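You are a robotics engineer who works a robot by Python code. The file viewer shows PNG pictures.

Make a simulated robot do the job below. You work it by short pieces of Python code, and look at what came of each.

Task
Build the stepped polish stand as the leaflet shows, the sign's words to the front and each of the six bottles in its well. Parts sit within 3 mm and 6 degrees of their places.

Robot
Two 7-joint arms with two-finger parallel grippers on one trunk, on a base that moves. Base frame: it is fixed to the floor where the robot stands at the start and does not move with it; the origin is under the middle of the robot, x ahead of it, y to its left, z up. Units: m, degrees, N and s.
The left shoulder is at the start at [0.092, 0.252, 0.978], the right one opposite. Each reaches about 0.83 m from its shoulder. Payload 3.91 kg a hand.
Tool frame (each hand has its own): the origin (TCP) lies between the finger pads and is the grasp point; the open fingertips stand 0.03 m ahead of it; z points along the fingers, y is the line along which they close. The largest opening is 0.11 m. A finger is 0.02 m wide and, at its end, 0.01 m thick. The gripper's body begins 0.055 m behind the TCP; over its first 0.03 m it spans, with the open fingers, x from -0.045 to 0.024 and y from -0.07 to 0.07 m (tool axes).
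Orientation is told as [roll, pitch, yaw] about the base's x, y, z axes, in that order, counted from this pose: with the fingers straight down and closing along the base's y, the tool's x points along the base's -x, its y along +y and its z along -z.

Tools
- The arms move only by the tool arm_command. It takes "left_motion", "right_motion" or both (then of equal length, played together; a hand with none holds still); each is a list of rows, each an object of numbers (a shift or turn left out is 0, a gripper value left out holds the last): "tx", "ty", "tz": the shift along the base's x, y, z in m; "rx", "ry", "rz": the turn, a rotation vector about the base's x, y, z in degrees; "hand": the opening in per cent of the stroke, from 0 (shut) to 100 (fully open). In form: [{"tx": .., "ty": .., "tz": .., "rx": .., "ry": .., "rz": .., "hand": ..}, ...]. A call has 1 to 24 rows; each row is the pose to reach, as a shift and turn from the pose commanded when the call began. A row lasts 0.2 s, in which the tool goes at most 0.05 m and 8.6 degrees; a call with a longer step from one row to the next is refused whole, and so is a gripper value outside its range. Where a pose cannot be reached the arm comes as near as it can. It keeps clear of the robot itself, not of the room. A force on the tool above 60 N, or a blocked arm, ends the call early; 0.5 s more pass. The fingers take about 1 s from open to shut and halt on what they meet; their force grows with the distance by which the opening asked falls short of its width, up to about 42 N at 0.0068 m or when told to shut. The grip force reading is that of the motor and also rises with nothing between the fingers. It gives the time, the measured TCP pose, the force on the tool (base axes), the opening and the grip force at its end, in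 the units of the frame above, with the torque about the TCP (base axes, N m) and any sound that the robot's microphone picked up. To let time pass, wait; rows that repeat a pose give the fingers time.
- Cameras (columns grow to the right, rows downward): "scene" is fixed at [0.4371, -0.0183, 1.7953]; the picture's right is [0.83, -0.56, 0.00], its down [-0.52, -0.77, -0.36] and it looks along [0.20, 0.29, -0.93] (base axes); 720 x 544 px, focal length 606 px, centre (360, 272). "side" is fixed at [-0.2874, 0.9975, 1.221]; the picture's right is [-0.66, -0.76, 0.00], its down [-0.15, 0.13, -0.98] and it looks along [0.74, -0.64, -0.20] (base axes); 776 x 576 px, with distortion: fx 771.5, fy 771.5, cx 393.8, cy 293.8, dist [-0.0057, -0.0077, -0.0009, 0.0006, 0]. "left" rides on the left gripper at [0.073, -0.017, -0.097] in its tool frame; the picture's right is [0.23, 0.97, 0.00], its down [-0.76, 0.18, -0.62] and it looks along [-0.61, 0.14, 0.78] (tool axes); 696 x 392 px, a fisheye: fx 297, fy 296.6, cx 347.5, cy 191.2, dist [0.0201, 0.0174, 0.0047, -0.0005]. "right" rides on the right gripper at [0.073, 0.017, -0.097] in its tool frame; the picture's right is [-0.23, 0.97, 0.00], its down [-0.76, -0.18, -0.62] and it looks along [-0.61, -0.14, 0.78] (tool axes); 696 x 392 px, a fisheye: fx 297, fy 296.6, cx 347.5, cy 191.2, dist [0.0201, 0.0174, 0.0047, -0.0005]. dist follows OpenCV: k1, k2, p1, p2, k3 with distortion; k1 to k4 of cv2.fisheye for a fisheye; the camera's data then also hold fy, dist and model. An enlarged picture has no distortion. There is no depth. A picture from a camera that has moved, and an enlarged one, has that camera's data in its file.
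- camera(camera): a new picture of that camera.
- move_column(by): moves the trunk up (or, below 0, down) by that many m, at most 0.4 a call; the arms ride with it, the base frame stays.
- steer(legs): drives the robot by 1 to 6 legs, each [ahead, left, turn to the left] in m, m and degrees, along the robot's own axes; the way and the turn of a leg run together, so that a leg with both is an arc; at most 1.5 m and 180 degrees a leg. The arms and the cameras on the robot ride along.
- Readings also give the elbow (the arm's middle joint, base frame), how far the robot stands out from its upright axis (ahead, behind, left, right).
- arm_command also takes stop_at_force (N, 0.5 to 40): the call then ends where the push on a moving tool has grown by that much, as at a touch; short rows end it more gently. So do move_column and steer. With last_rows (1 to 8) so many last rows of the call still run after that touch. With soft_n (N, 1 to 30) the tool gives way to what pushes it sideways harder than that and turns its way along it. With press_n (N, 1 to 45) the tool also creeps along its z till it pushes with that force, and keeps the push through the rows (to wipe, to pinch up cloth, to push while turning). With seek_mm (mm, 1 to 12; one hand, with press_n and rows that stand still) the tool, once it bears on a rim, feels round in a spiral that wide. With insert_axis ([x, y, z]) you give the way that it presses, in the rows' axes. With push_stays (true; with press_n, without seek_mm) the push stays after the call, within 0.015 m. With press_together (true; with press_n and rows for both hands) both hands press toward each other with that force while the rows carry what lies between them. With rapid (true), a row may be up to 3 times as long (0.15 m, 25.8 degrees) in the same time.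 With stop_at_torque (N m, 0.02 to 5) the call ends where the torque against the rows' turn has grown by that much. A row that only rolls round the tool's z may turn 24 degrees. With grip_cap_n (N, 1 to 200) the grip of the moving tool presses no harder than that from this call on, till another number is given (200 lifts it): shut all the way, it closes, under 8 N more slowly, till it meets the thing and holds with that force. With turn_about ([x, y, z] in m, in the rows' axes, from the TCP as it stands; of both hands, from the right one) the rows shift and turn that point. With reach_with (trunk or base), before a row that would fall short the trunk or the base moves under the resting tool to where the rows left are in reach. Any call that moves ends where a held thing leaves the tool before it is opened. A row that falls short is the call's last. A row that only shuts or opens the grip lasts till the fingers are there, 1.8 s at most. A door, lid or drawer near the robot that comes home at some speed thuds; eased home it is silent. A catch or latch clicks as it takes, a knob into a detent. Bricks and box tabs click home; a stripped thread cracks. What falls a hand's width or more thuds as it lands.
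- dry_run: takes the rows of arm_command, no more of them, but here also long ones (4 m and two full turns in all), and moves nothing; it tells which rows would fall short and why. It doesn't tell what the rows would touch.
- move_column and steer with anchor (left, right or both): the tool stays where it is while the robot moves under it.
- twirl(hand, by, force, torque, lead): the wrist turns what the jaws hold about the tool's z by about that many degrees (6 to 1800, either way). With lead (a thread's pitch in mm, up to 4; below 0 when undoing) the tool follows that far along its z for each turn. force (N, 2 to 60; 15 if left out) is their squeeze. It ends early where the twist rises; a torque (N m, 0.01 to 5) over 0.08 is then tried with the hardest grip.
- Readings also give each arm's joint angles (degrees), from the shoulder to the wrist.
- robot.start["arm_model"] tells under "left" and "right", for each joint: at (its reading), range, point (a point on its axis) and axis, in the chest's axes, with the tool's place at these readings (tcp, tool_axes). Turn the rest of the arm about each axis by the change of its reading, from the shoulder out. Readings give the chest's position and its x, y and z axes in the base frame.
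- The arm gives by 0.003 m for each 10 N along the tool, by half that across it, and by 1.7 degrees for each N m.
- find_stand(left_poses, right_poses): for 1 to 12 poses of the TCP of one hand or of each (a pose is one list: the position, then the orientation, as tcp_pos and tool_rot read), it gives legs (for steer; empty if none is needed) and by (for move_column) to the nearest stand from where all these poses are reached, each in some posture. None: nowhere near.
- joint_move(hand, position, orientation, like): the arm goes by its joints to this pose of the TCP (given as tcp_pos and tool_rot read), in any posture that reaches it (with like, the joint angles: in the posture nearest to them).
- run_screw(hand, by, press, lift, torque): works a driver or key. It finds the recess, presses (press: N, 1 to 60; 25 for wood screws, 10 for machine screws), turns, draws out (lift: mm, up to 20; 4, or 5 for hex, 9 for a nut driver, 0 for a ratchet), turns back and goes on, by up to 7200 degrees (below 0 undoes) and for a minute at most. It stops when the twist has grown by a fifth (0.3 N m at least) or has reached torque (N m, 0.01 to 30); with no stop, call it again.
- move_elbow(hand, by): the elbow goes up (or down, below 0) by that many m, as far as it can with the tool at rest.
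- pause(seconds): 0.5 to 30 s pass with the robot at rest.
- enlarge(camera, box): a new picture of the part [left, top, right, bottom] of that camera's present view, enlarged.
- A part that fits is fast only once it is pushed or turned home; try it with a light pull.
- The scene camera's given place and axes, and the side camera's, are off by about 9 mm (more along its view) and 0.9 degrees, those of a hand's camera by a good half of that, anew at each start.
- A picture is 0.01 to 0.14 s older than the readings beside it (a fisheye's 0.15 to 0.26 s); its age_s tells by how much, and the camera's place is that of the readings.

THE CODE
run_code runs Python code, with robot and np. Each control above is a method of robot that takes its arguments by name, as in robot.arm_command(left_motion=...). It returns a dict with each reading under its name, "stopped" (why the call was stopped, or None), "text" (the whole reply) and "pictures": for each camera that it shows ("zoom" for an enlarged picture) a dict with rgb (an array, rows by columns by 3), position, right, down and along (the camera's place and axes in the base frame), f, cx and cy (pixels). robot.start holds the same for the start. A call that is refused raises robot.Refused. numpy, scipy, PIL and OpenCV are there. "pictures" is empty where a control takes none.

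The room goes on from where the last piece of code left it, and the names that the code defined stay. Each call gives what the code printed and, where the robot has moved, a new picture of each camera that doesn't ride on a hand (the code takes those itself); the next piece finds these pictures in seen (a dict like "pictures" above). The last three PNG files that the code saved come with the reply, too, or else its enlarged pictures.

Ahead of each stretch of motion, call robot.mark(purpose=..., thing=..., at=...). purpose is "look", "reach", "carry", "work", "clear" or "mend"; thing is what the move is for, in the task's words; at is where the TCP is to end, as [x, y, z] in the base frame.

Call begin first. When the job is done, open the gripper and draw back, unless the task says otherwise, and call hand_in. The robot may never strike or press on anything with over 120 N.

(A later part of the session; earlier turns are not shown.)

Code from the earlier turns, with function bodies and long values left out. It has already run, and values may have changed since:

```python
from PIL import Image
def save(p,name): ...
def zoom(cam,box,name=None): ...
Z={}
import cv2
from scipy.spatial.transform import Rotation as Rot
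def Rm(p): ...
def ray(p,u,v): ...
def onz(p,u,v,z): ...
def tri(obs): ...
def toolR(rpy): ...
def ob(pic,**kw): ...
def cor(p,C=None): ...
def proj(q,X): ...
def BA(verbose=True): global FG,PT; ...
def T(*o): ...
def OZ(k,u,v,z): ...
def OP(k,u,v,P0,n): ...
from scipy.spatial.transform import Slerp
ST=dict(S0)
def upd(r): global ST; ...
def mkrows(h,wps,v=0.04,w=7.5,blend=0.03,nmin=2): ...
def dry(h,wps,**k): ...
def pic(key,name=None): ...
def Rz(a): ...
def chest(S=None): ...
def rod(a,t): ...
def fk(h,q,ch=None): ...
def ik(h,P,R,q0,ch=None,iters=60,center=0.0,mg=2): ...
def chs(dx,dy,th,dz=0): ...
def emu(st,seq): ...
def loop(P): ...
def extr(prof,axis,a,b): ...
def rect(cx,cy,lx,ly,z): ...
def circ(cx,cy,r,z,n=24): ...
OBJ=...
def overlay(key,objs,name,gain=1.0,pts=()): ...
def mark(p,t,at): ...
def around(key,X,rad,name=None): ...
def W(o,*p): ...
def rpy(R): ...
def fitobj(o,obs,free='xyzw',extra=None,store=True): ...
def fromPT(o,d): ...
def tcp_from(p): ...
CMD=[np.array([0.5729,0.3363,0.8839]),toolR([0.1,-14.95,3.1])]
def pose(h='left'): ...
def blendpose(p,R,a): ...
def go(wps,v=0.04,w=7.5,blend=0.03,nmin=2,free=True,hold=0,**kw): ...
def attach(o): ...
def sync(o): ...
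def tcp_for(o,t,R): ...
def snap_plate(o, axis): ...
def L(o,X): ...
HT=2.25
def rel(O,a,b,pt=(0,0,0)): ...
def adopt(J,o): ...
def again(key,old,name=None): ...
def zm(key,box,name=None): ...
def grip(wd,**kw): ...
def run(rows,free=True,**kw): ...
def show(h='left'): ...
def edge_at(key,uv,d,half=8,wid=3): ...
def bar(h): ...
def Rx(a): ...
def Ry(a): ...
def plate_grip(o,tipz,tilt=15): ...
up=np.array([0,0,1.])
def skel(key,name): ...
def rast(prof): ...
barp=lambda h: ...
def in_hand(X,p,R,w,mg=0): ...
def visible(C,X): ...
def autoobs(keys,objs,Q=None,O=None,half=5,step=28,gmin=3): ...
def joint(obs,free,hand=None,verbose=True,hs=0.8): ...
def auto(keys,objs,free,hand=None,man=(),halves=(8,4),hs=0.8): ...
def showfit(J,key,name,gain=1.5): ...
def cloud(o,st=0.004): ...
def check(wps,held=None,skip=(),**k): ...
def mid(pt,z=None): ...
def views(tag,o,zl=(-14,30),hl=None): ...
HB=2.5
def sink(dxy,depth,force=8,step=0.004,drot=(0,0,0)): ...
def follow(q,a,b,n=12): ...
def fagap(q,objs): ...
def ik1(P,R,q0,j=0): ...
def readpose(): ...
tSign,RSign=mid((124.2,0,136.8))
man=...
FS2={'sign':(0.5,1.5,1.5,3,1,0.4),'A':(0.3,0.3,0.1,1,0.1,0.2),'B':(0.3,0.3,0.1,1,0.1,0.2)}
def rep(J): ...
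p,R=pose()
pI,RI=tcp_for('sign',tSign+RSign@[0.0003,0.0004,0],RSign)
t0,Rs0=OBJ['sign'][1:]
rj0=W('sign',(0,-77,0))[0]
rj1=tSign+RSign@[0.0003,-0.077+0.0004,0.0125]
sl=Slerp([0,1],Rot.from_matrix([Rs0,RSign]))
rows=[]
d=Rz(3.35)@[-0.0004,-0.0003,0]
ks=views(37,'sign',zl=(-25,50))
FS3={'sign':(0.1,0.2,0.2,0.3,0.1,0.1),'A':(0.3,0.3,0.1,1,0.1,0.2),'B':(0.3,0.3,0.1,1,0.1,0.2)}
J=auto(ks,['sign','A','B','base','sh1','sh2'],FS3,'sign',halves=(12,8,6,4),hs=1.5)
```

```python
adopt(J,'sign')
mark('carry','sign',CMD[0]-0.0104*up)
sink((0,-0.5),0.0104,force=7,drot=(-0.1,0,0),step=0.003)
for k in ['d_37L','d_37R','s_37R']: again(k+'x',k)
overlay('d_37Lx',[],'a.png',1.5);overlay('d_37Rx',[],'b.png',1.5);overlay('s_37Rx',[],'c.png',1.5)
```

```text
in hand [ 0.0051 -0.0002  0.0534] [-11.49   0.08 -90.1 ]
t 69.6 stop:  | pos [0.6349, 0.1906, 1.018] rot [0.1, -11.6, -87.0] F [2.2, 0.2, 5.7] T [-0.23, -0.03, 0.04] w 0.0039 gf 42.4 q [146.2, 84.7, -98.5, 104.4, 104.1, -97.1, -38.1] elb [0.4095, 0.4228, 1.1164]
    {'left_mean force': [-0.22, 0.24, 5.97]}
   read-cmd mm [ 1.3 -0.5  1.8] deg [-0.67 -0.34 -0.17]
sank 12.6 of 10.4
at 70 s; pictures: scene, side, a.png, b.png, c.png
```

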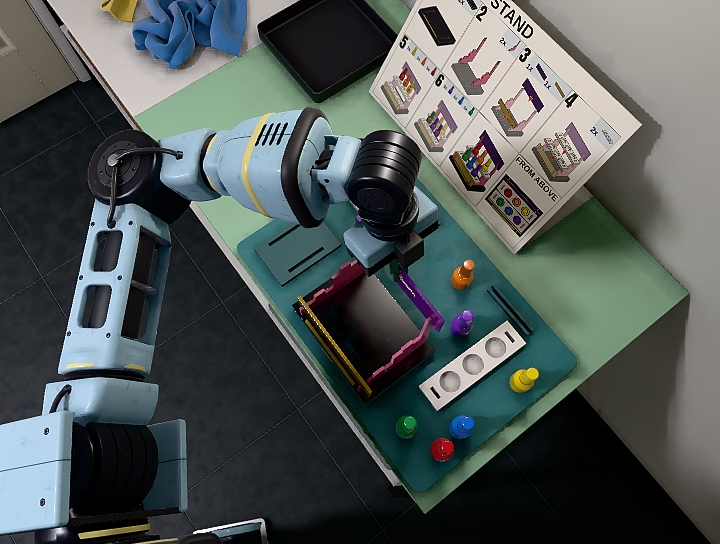

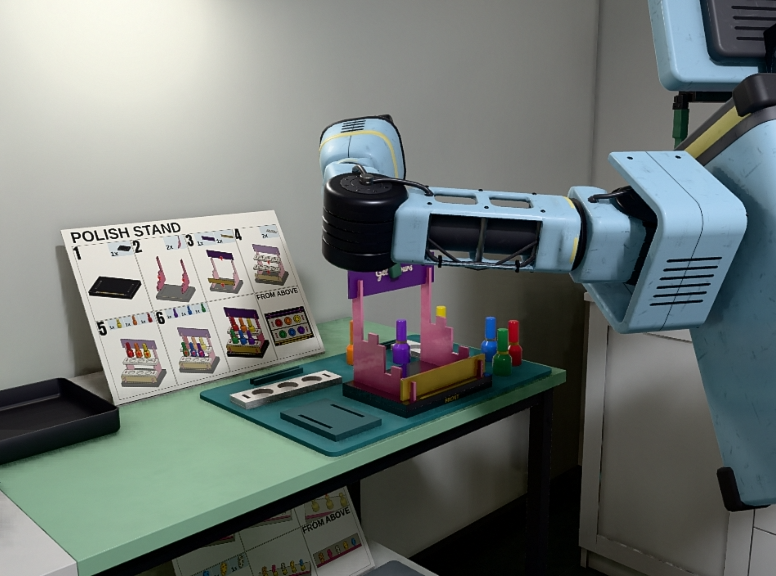

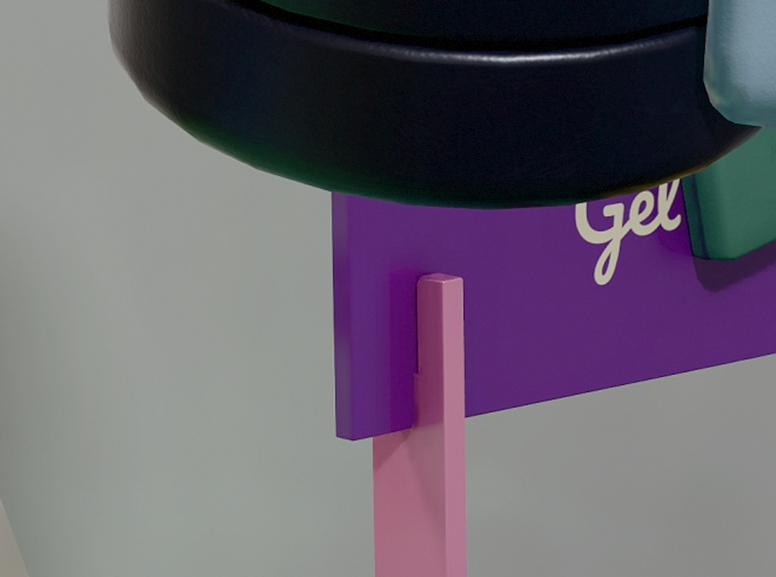

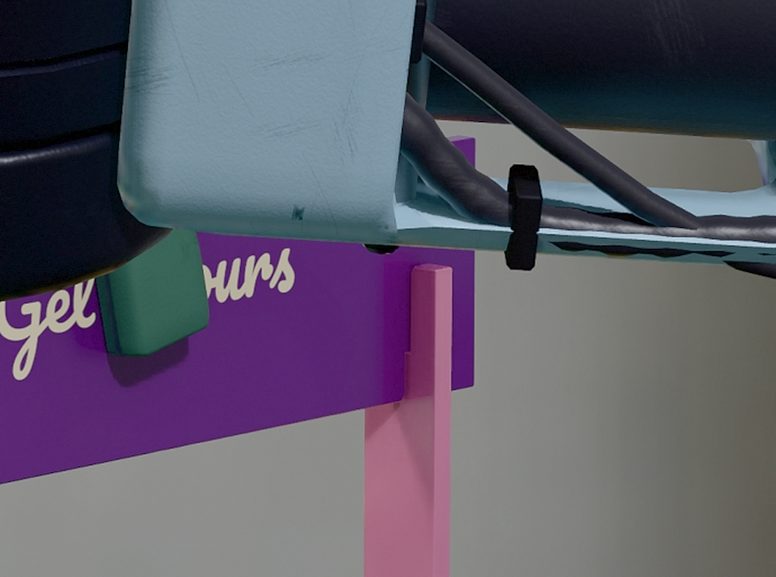

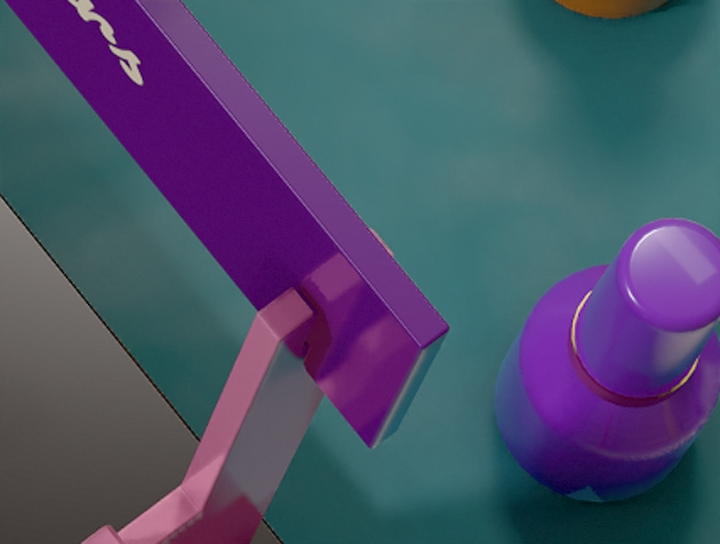

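```python
p,R=pose()
mark('clear','sign',p+0.06*up)
grip(0.03)
CMD[0],CMD[1]=readpose()
OBJ['sign']=('sign',tSign,RSign)
def well_grip(o,tilt=0,clear=0.8):
    m,t,R=OBJ[o] if isinstance(o,str) else o; Rt=R@toolR([0,-tilt,0]); s=np.sin(np.radians(tilt))
    return t+R@[0.0038*s,0,(3.5+clear+10*s)/1000]-0.03*Rt[:,2],Rt
g1,Rg1=well_grip('sh1');print(g1)
p,R=pose()
w=[(p+0.065*up,R,0.035),(g1+[0,0.01,0.25],Rg1,0.082),(g1+0.022*up,Rg1,0.082)]
check(w+[(g1,Rg1)],blend=0.05);dry('left',w+[(g1,Rg1)])
```

```text
t 70.6 stop:  | pos [0.6348, 0.1909, 1.018] rot [0.1, -11.6, -87.0] F [0.4, 0.1, 0.2] T [-0.03, -0.01, 0.0] w 0.0301 gf 0.0 q [146.1, 84.8, -98.4, 104.5, 104.1, -97.1, -38.1] elb [0.4095, 0.4228, 1.1164]
    {'left_mean force': [0.07, -0.02, -0.11]}
[0.7127 0.34   0.843 ]
22 rows; hand gap {'sign': (15, 0), 'sh1': (6, 21)} | forearm gap {'sign': (37, 21)} | held gap {} | q end [ 130.   83. -112.   78.   94.  -78.   21.] 0 elb [0.4205 0.4187 1.0938]
every row is in reach
at 71 s; pictures: scene, side
```

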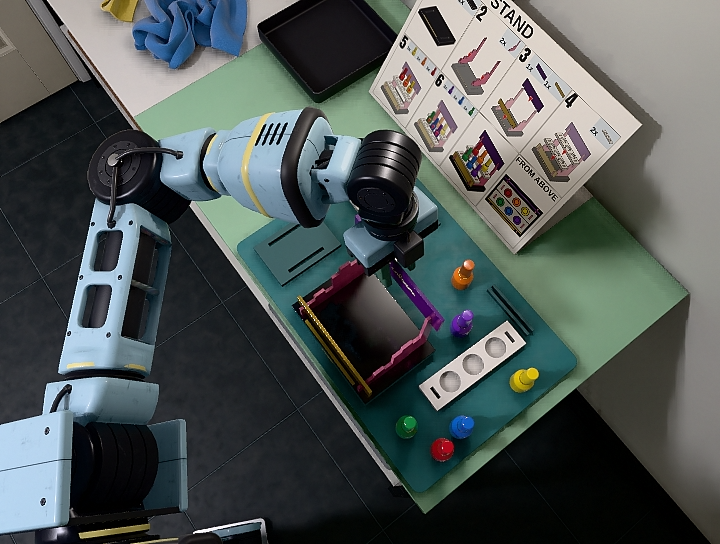

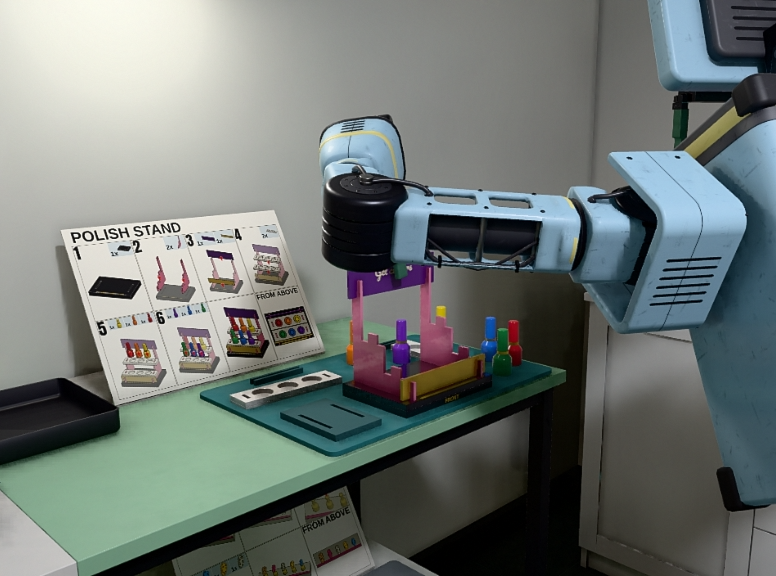

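```python
mark('reach','lower shelf',g1)
w=[(p+0.06*up,R,0.035),(g1+[0,0.015,0.235],Rz(-15)@Rg1,0.07),(g1+[0,0.004,0.09],Rg1,0.082),(g1+0.018*up,Rg1,0.082)]
check(w,blend=0.05,w=8.2)
go(w,blend=0.05,w=8.2,hold=1)
zm('l_38',[130,0,580,260]);around('d_38',cloud('sh1'),20);around('s_38',cloud('sh1'),20)
J=auto(['l_38','d_38','s_38'],['sh1','base','A'],{'sh1':(0.3,0.3,0.1,0.02,0.02,0.2)},halves=(12,8,4),hs=1.5)
showfit(J,'l_38','a.png');overlay('d_38',[],'b.png',1.4,pts=[J['p']+J['R']@[sx*0.01,sy*ST['left_gripper_width']/2,0.03] for sx in(1,-1) for sy in(1,-1)])
print((J['p']-g1)*1000)
```

```text
18 rows; hand gap {'sign': (15, 0), 'sh1': (15, 17)} | forearm gap {'sign': (42, 17)} | held gap {} | q end [ 132.   84. -111.   78.   93.  -81.   21.] 0 elb [0.4182 0.4206 1.0959]
t 74.7 stop:  | pos [0.7127, 0.3413, 0.8547] rot [0.1, 0.6, 0.5] F [-0.6, -0.6, -0.6] T [-0.02, -0.01, 0.0] w 0.0821 gf 0.0 q [125.4, 83.5, -104.6, 77.3, 92.8, -81.6, 20.8] elb [0.4211, 0.4192, 1.0903]
   read-cmd mm [-0.5  0.5 -6.9] deg [0.11 0.61 0.15]
hand [-0.09  1.56 -3.09  0.11  0.32 -0.29] fixed cams [-0.51 -0.06 -0.17 -0.45] cost 33.1
  sh1 [ 0.06 -0.43  0.03  0.   -0.    0.04] sd [0.17 0.19 0.1  0.02 0.02 0.12]
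   l_38/sh1:67@0.20 l_38/base:3@0.27 l_38/A:6@0.20 d_38/sh1:88@0.30 d_38/base:5@0.33 d_38/A:7@0.28 s_38/sh1:55@0.32 s_38/base:3@0.21 s_38/A:28@0.43
[-0.2302  1.7093 12.8541]
at 75 s; pictures: scene, side, a.png, b.png
```

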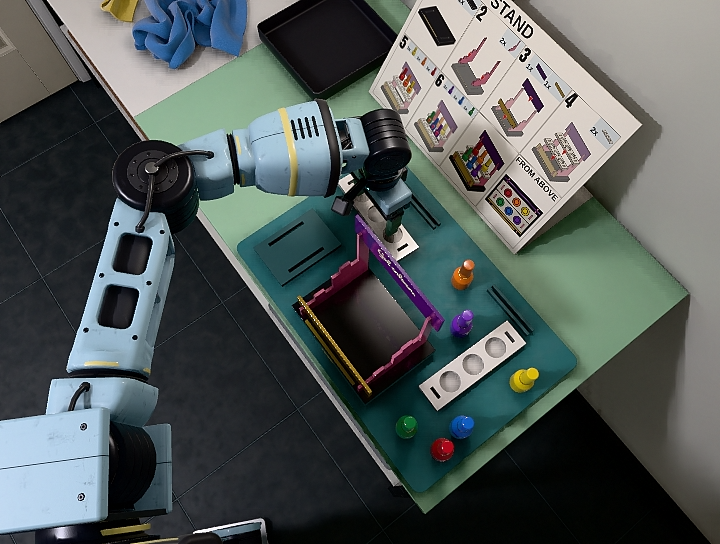

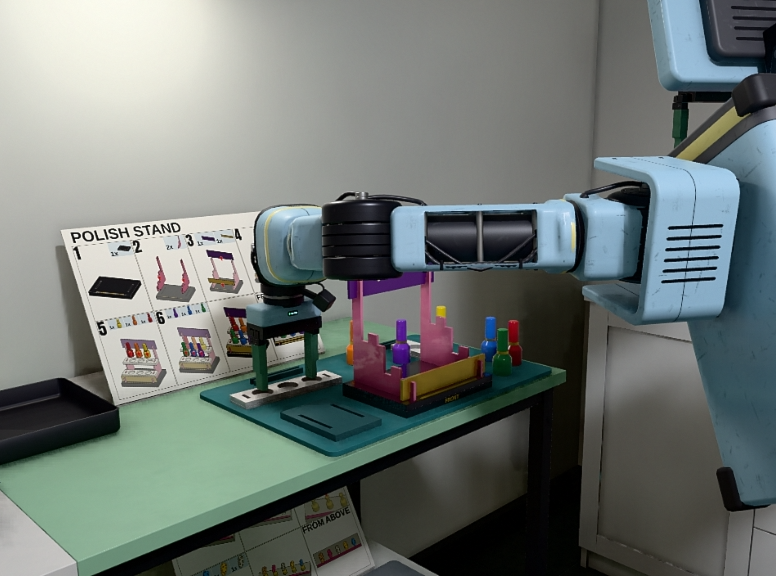

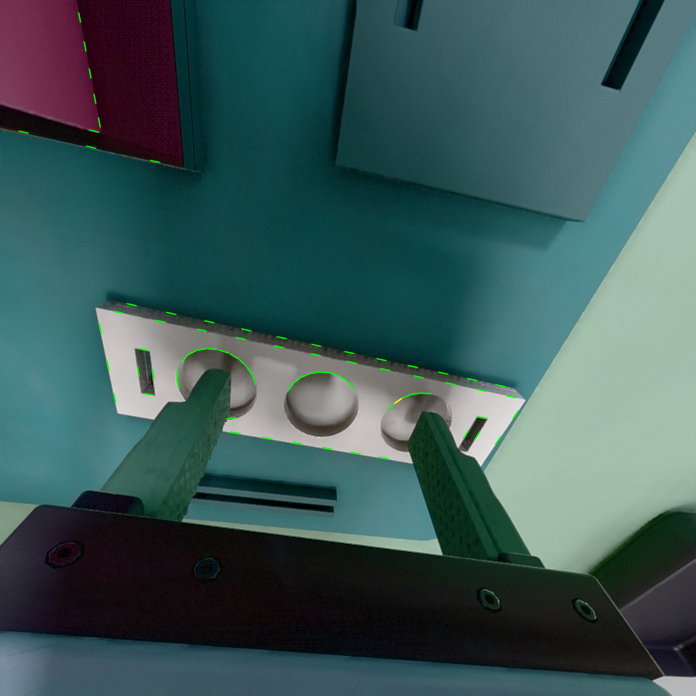

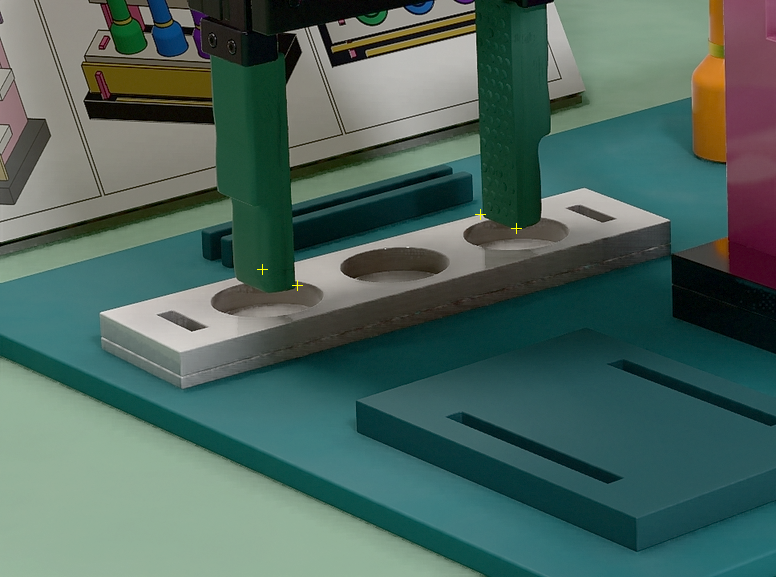

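```python
OBJ['sh1']=J['O']['sh1'];CMD[0],CMD[1]=J['p']+[0,0,-0.0005],J['R']
g1,Rg1=well_grip('sh1')
go([(g1,Rg1,0.078)],v=0.005,hold=1,stop_at_force=5)
grip(0,grip_cap_n=30)
zm('l_39',[130,0,580,260]);around('d_39',cloud('sh1'),20);around('s_39',cloud('sh1'),20)
J=auto(['l_39','d_39','s_39'],['sh1','base','A'],{'sh1':(1,1,0.3,0.3,0.5,0.7)},halves=(12,8,4),hs=1.5)
showfit(J,'l_39','a.png');showfit(J,'d_39','b.png')
```

```text
t 76.2 stop:  | pos [0.713, 0.3381, 0.8451] rot [-0.1, 0.2, 0.5] F [0.8, -0.5, 0.1] T [0.02, -0.01, 0.0] w 0.0794 gf 0.0 q [124.2, 83.7, -104.8, 78.0, 93.0, -79.6, 21.2] elb [0.4178, 0.4208, 1.0909]
   read-cmd mm [-0.2 -2.   1.8] deg [-0.15  0.21  0.2 ]
t 77.2 stop:  | pos [0.7131, 0.338, 0.8454] rot [-0.1, 0.2, 0.5] F [-0.2, 0.7, 0.7] T [0.01, -0.01, -0.01] w 0.0644 gf 27.0 q [124.2, 83.7, -104.8, 78.0, 93.0, -79.6, 21.2] elb [0.4178, 0.4208, 1.0909]
    {'left_mean force': [0.29, 0.32, -0.1]}
hand [-1.2   0.32  1.94 -0.02  0.16  0.07] fixed cams [-0.53  0.01 -0.25 -0.52] cost 30.8
  sh1 [-2.58 -0.45  0.03  0.02 -0.31  0.29] sd [0.22 0.2  0.19 0.08 0.2  0.17]
   l_39/sh1:77@0.22 l_39/base:2@0.37 l_39/A:6@0.18 d_39/sh1:84@0.22 d_39/base:5@0.49 d_39/A:7@0.37 s_39/sh1:46@0.33 s_39/base:3@0.10 s_39/A:28@0.45
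at 77 s; pictures: scene, side, a.png, b.png
```

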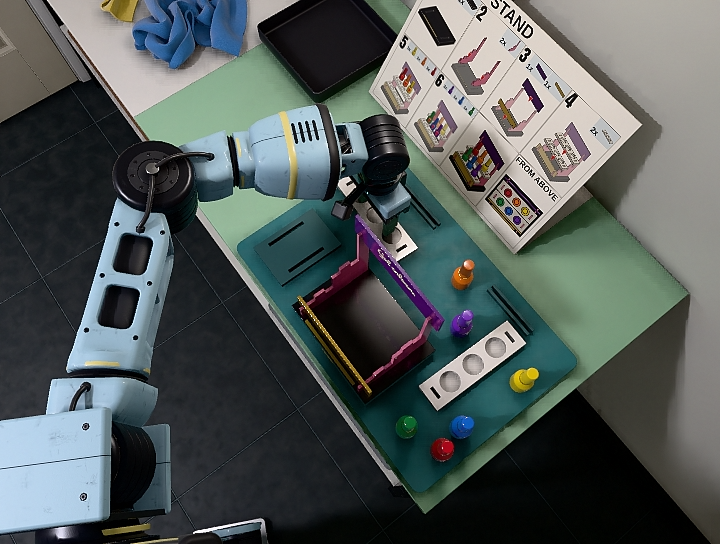

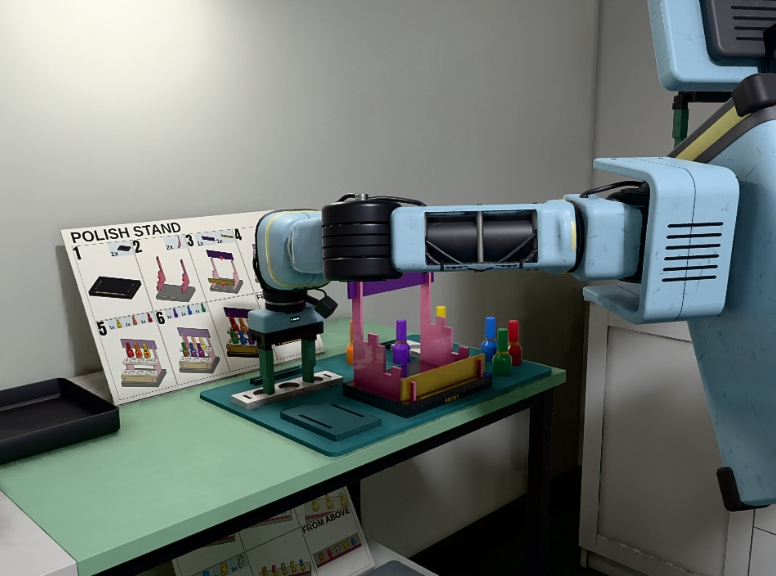

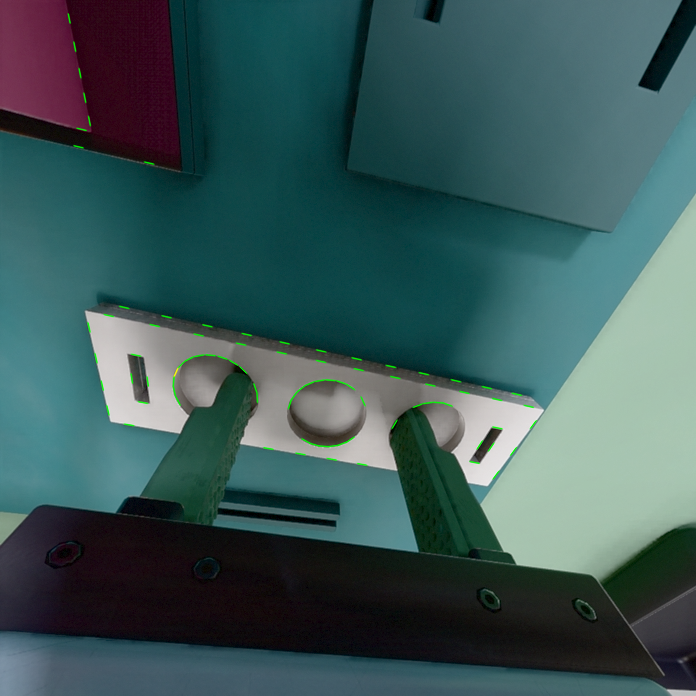

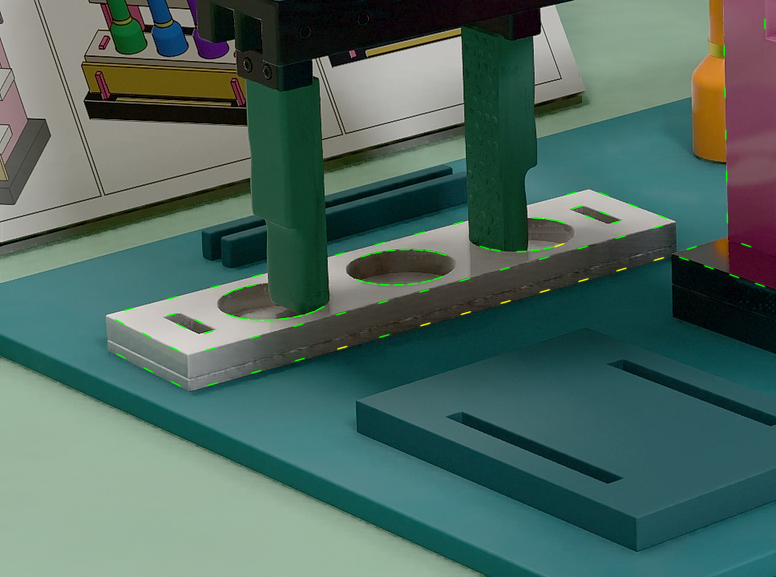

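```python
adopt(J,'sh1')
tLo,RLo=mid((38.5,0,27.7)); pI,RI=tcp_for('sh1',tLo,RLo); print(pI)
mark('carry','lower shelf',pI)
p,R=pose()
go([(p+[0,0.004,0.03],R)],v=0.02);sync('sh1')
zm('l_40',[130,0,580,260]);around('d_40',cloud('sh1'),20);around('s_40',cloud('sh1'),20)
J=auto(['l_40','d_40','s_40'],['sh1','base','A'],{'sh1':(0.5,0.5,0.5,0.5,1.5,0.3)},'sh1',halves=(12,8,4),hs=1.5)
showfit(J,'l_40','a.png');showfit(J,'d_40','b.png')
p,R=pose();Rm_=Rz(2)@R
w=[([0.70,0.415,0.915],R),([0.53,0.415,0.94],RI),(pI+[-0.02,0,0.05],RI),(pI+[-0.002,0,0.024],RI)]
check(w,held='sh1',blend=0.05,v=0.035);dry('left',w+[(pI,RI)])
```

```text
in hand [ 0.0012 -0.0001  0.0368] [-0.09 -0.54 -0.17]
[0.5497 0.1799 0.894 ]
t 78.3 stop:  | pos [0.712, 0.3427, 0.8777] rot [-0.1, 0.2, 0.5] F [0.1, -0.2, 0.0] T [0.01, -0.02, -0.01] w 0.0643 gf 26.4 q [126.5, 84.7, -101.8, 78.4, 91.9, -84.8, 20.9] elb [0.412, 0.4226, 1.0946]
   read-cmd mm [-0.2 -1.3  1.1] deg [-0.07 -0.03  0.01]
hand [ 0.07  0.65  0.25 -0.05 -0.02 -0.17] fixed cams [-0.59 -0.1  -0.33 -0.41] cost 29.0
  sh1 [-0.05 -0.24  0.08  0.09  0.    0.06] sd [0.15 0.15 0.22 0.18 0.28 0.12]
   l_40/sh1:81@0.26 l_40/base:3@0.28 l_40/A:6@0.32 d_40/sh1:85@0.23 d_40/base:5@0.23 d_40/A:10@0.39 s_40/sh1:58@0.25 s_40/base:1@0.35 s_40/A:27@0.46
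16 rows; hand gap {} | forearm gap {} | held gap {'A': (4, 15), 'B': (4, 15), 'rail': (18, 15)} | q end [131.  90. -98. 127.  92. -92.  67.] 0 elb [0.3869 0.4423 1.0944]
every row is in reach
at 78 s; pictures: scene, side, a.png, b.png
```

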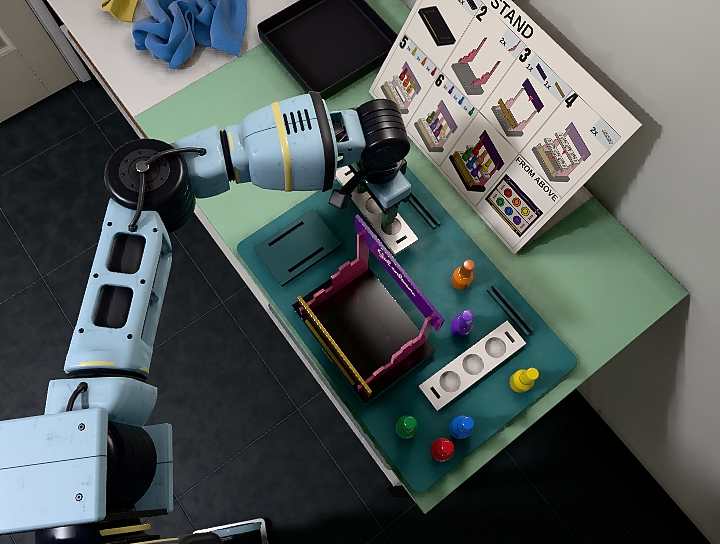

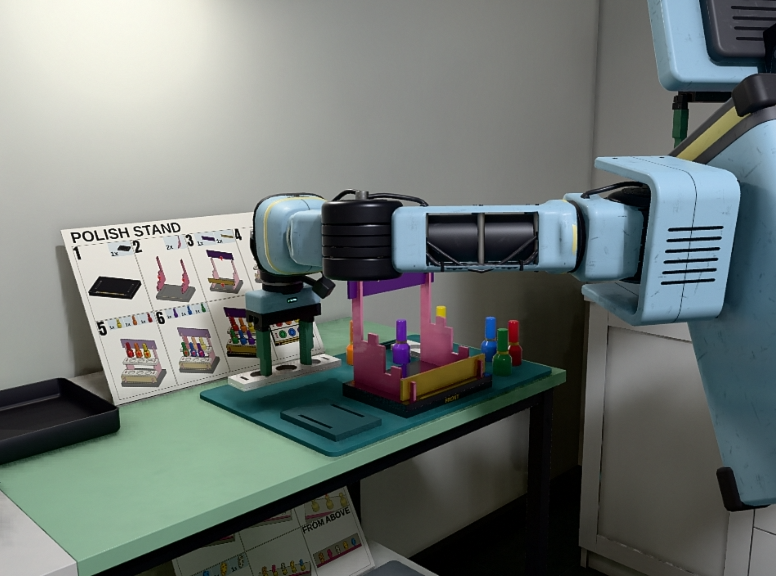

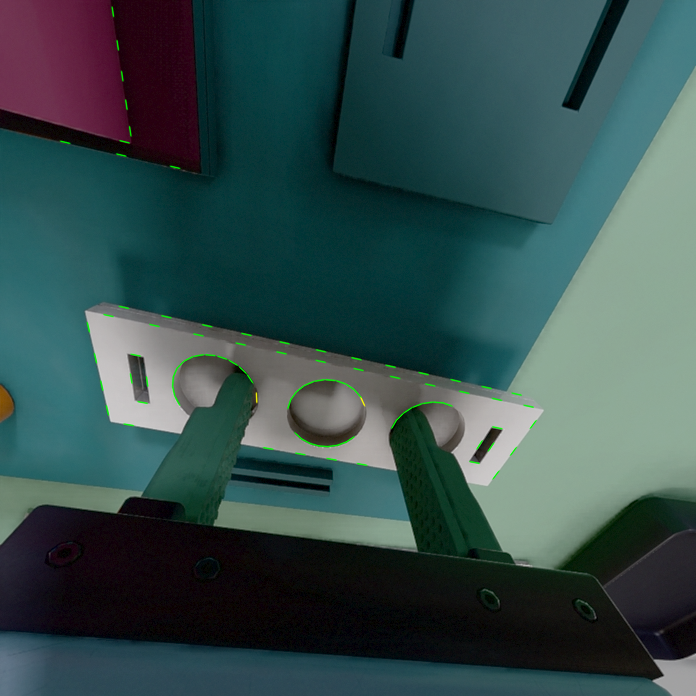

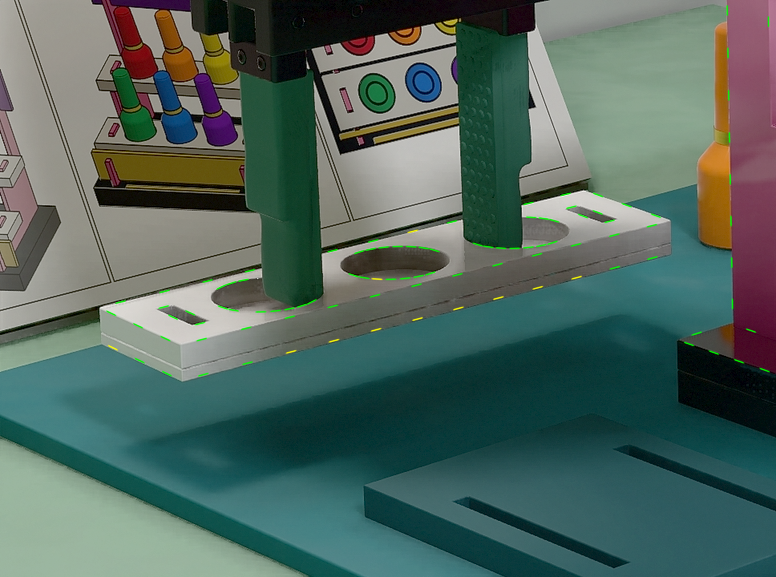

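```python
adopt(J,'sh1');pI,RI=tcp_for('sh1',tLo,RLo)
w=[([0.70,0.415,0.915],R),([0.53,0.415,0.94],RI),(pI+[-0.02,0,0.05],RI),(pI+[-0.004,0,0.023],RI)]
go(w,blend=0.05,v=0.033,hold=1);CMD[0]=readpose()[0];sync('sh1')
def sviews(tag,o):
    ks=[]
    for c in 'dsl':
        for s,nm in((1,'L'),(-1,'R')):
            around(f'{c}_{tag}{nm}',W(o,*[(x,s*y,z) for x in(-40,35) for y in(55,100) for z in(-28,20)]),8);ks.append(f'{c}_{tag}{nm}')
    zm(f'l_{tag}',[130,0,580,260]);ks.append(f'l_{tag}'); return ks
PF2=(0.4,0.4,0.15,0.3,0.05,0.25)
def sfit(tag,o,halves=(14,10,6,4),gs=1):
    ks=sviews(tag,o)
    J=auto(ks,[o,'A','B','base','rail'],{o:tuple(gs*np.array((0.3,0.3,0.3,0.2,0.4,0.15))),'A':PF2,'B':PF2,'rail':(0.7,0.5,0.3,0.1,1.5,0.3)},o,halves=halves,hs=1.5)
    for n,s in(('A',1),('B',-1)): print(n,rel(J['O'],o,n,(0,s*77,0)))
    return J
J=sfit(41,'sh1')
showfit(J,'l_41','a.png');showfit(J,'d_41L','b.png');showfit(J,'s_41R','c.png')
```

```text
in hand [ 0.0012 -0.0004  0.0367] [-0.18 -0.53 -0.23]
t 82.3 stop:  | pos [0.5444, 0.1808, 0.9167] rot [-0.2, 0.3, 3.4] F [-0.3, 0.1, -1.7] T [0.0, -0.01, -0.05] w 0.0642 gf 26.1 q [124.5, 91.1, -91.5, 128.0, 92.0, -92.1, 67.3] elb [0.3834, 0.4406, 1.0923]
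   read-cmd mm [-0.6 -1.5 -0.4] deg [-0.02 -0.19  0.17]
hand [ 1.2   1.55 -0.19 -0.1  -0.    0.13] fixed cams [ 0.02  0.05 -0.37  0.33] cost 167.7
  sh1 [-0.07  0.17  0.08  0.08  0.13 -0.04] sd [0.06 0.07 0.06 0.08 0.13 0.05]
  A [ 0.66 -0.11 -0.45  0.24  0.    0.06] sd [0.11 0.17 0.1  0.17 0.05 0.11]
  B [-0.17  0.19  0.06  0.08 -0.05  0.03] sd [0.11 0.12 0.1  0.11 0.07 0.08]
  rail [-0.82  0.35  0.2  -0.03  1.63 -0.13] sd [0.09 0.12 0.09 0.05 0.17 0.04]
   d_41L/sh1:69@0.60 d_41L/A:72@0.34 d_41L/B:3@0.94 d_41L/base:26@0.34 d_41L/rail:29@0.22 d_41R/sh1:59@0.39 d_41R/B:40@0.64 d_41R/base:3@1.19 d_41R/rail:26@0.22 s_41R/sh1:51@0.31 s_41R/B:42@0.59 s_41R/base:32@0.28 s_41R/rail:20@0.11 l_41L/sh1:40@0.41 l_41L/A:15@0.44 l_41L/base:13@0.33 l_41L/rail:18@0.18 l_41R/sh1:41@0.38 l_41R/B:20@0.71 l_41R/base:10@0.21 l_41R/rail:14@0.16 l_41/sh1:78@0.33 l_41/A:5@0.32 l_41/B:11@0.36 l_41/base:38@0.34 l_41/rail:38@0.25
A (array([34.19,  0.61, 50.42]), array([-0.32,  0.08,  0.41]))
B (array([35.44,  0.38, 50.44]), array([-0.16,  0.14,  0.32]))
at 82 s; pictures: scene, side, a.png, b.png, c.png
```

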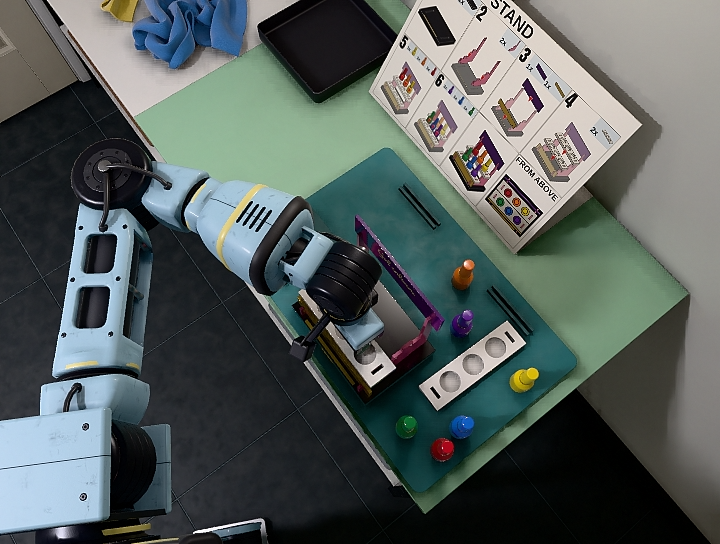

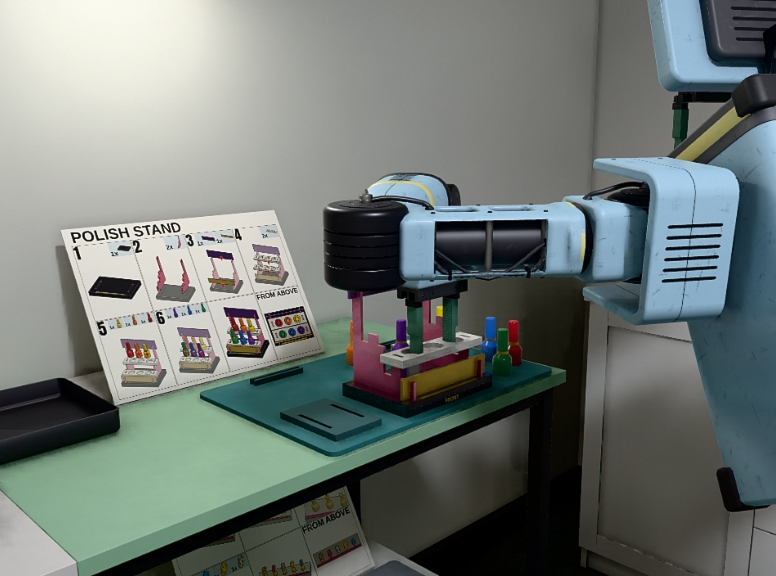

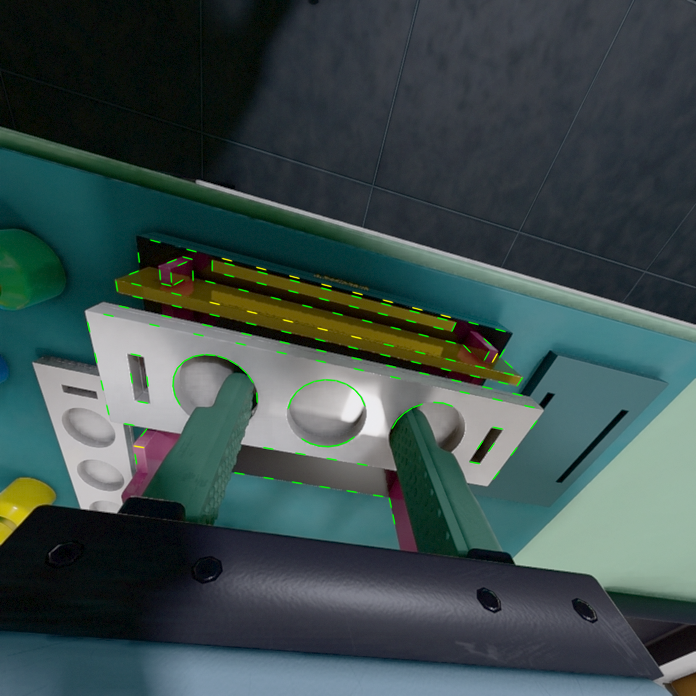

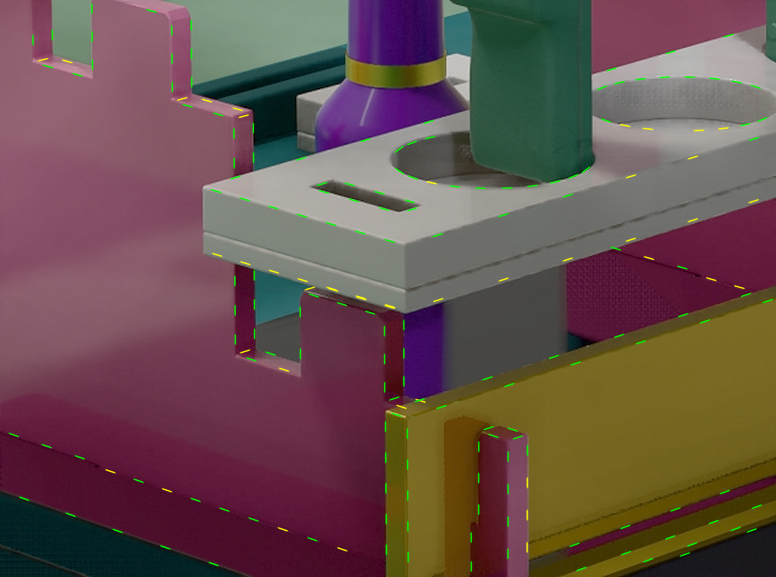

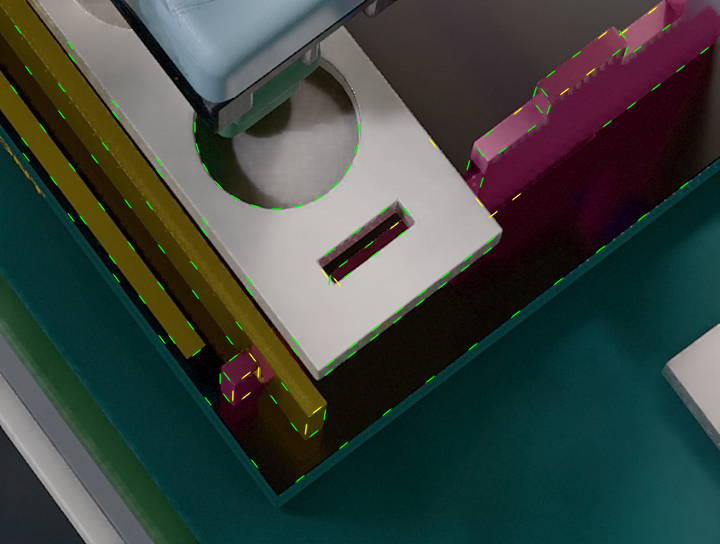

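```python
def take(J,o):
    adopt(J,o)
    for n in ['A','B','rail']: OBJ[n]=J['O'][n]
take(J,'sh1');tLo,RLo=mid((38.5,0,27.7)); pI,RI=tcp_for('sh1',tLo,RLo)
go([(pI+0.018*up,RI),(pI+0.0158*up,RI)],v=0.003,blend=0.002,hold=1);sync('sh1')
J=sfit(42,'sh1',gs=0.5)
showfit(J,'l_42R','a.png');showfit(J,'d_42L','b.png');showfit(J,'s_42R','c.png')
```

```text
in hand [ 0.0013 -0.0002  0.0366] [-0.26 -0.41 -0.18]
t 83.5 stop:  | pos [0.5494, 0.1801, 0.9096] rot [-0.2, 0.4, 2.9] F [-0.4, -0.5, -0.5] T [0.0, 0.01, 0.03] w 0.0642 gf 26.2 q [123.7, 90.6, -91.9, 127.1, 91.4, -91.2, 66.2] elb [0.3868, 0.4426, 1.0945]
   read-cmd mm [-0.4 -1.   0. ] deg [ 0.03  0.01 -0.01]
hand [ 0.99  0.39  1.07 -0.13  0.16 -0.13] fixed cams [-0.03  0.1  -0.32  0.3 ] cost 153.7
  sh1 [ 0.05  0.02 -0.05  0.03 -0.03  0.03] sd [0.05 0.06 0.06 0.07 0.11 0.05]
  A [ 0.04 -0.11  0.02  0.03  0.02 -0.02] sd [0.1  0.15 0.08 0.16 0.05 0.1 ]
  B [-0.    0.04  0.08 -0.1  -0.03 -0.03] sd [0.1  0.12 0.1  0.1  0.06 0.08]
  rail [-0.05  0.    0.01  0.01  0.15 -0.01] sd [0.08 0.11 0.08 0.04 0.15 0.04]
   d_42L/sh1:69@0.55 d_42L/A:60@0.50 d_42L/B:1@0.87 d_42L/base:31@0.16 d_42L/rail:32@0.17 d_42R/sh1:61@0.31 d_42R/B:34@0.57 d_42R/base:5@1.08 d_42R/rail:29@0.26 s_42L/base:1@0.65 s_42R/sh1:51@0.28 s_42R/B:42@0.41 s_42R/base:30@0.25 s_42R/rail:26@0.13 l_42L/sh1:40@0.51 l_42L/A:18@0.41 l_42L/base:17@0.30 l_42L/rail:18@0.31 l_42R/sh1:41@0.31 l_42R/B:24@0.89 l_42R/base:10@0.52 l_42R/rail:16@0.43 l_42/sh1:78@0.34 l_42/A:7@0.36 l_42/B:13@0.44 l_42/base:41@0.42 l_42/rail:39@0.25
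A (array([39.41,  0.29, 44.43]), array([-0.39,  0.12, -0.13]))
B (array([39.21, -0.19, 44.54]), array([-0.11,  0.22, -0.21]))
at 84 s; pictures: scene, side, a.png, b.png, c.png
```

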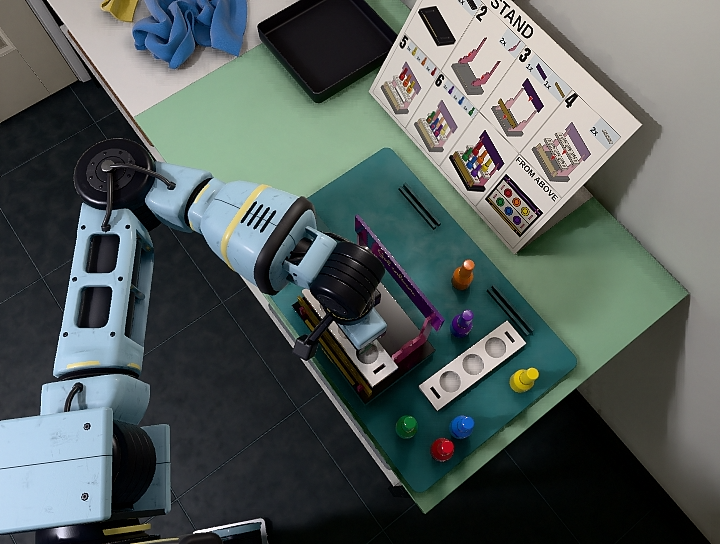

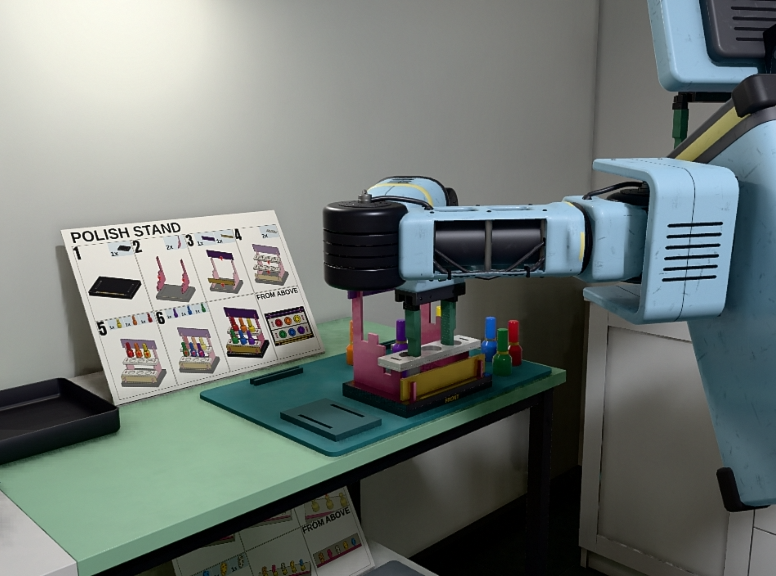

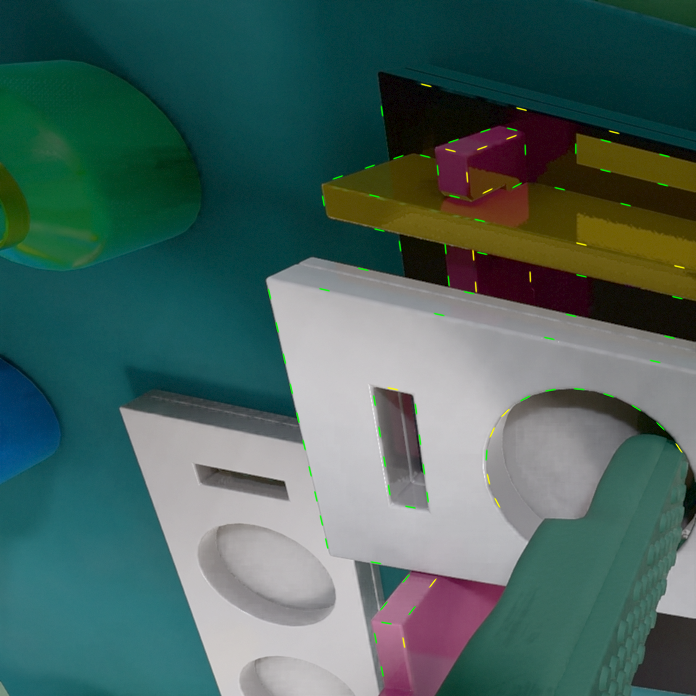

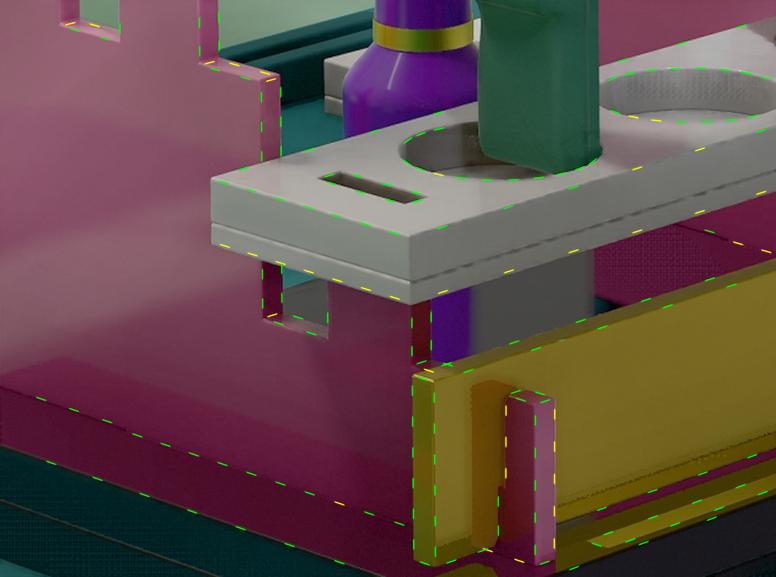

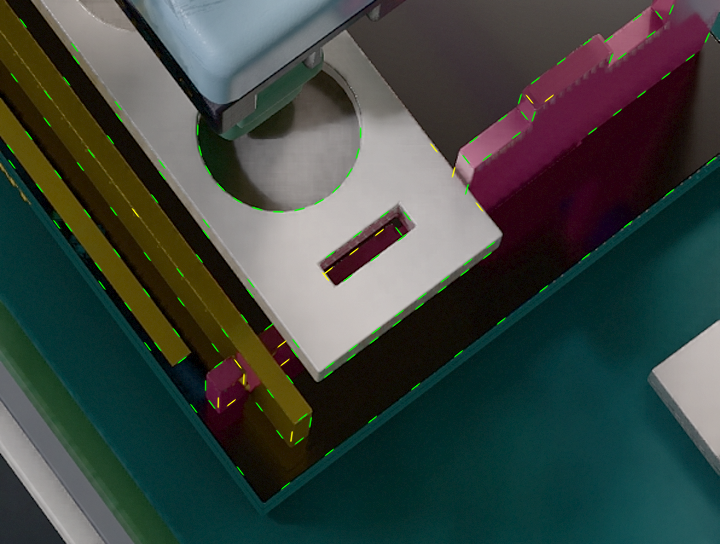

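```python
take(J,'sh1')
def sink(dxy,depth,force=8,step=0.004,drot=(0,0,0),first=(0.0006,0.0016,0.003,0.005),over=0.003):
    d=Rz(3.35)@[dxy[0]/1000,dxy[1]/1000,0]; zs=list(first)
    while zs[-1]<depth-0.003: zs.append(min(zs[-1]+step,depth-0.002))
    zs+=[depth+0.0005,depth+over*0.7,depth+over,depth+over,depth+over]
    rows=[dict(tx=float(d[0]*a),ty=float(d[1]*a),tz=-float(z),rx=drot[0]*a,ry=drot[1]*a,rz=drot[2]*a) for a,z in zip([0.7]+[1]*30,zs)]
    z0=CMD[0][2]; r=run(rows,free=False,stop_at_force=force); print('sank',round((readpose()[0][2]-z0)*-1000,1),'of',depth*1000); return r
sink((-0.7,0),0.0167,force=4,drot=(0.1,0,0.1));sync('sh1')
for k in ['d_42L','d_42R','s_42R']: again(k+'x',k)
overlay('d_42Lx',[],'a.png',1.5);overlay('d_42Rx',[],'b.png',1.5);overlay('s_42Rx',[],'c.png',1.5)
```

```text
in hand [ 0.0012 -0.0002  0.0366] [-0.28 -0.44 -0.21]
t 85.9 stop: stopped in row 9 (left hand): the force on the tool changed by as much as was asked; the c | pos [0.5504, 0.1808, 0.8937] rot [-0.2, 0.2, 3.0] F [-0.4, -0.5, 0.1] T [0.06, 0.02, 0.03] w 0.0642 gf 25.2 q [121.7, 90.7, -93.0, 127.2, 89.4, -88.7, 66.4] elb [0.3848, 0.4424, 1.0911]
   read-cmd mm [-0.2 -0.6  2.7] deg [ 0.06 -0.27  0.12]
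sank 17.0 of 16.7
at 86 s; pictures: scene, side, a.png, b.png, c.png
```

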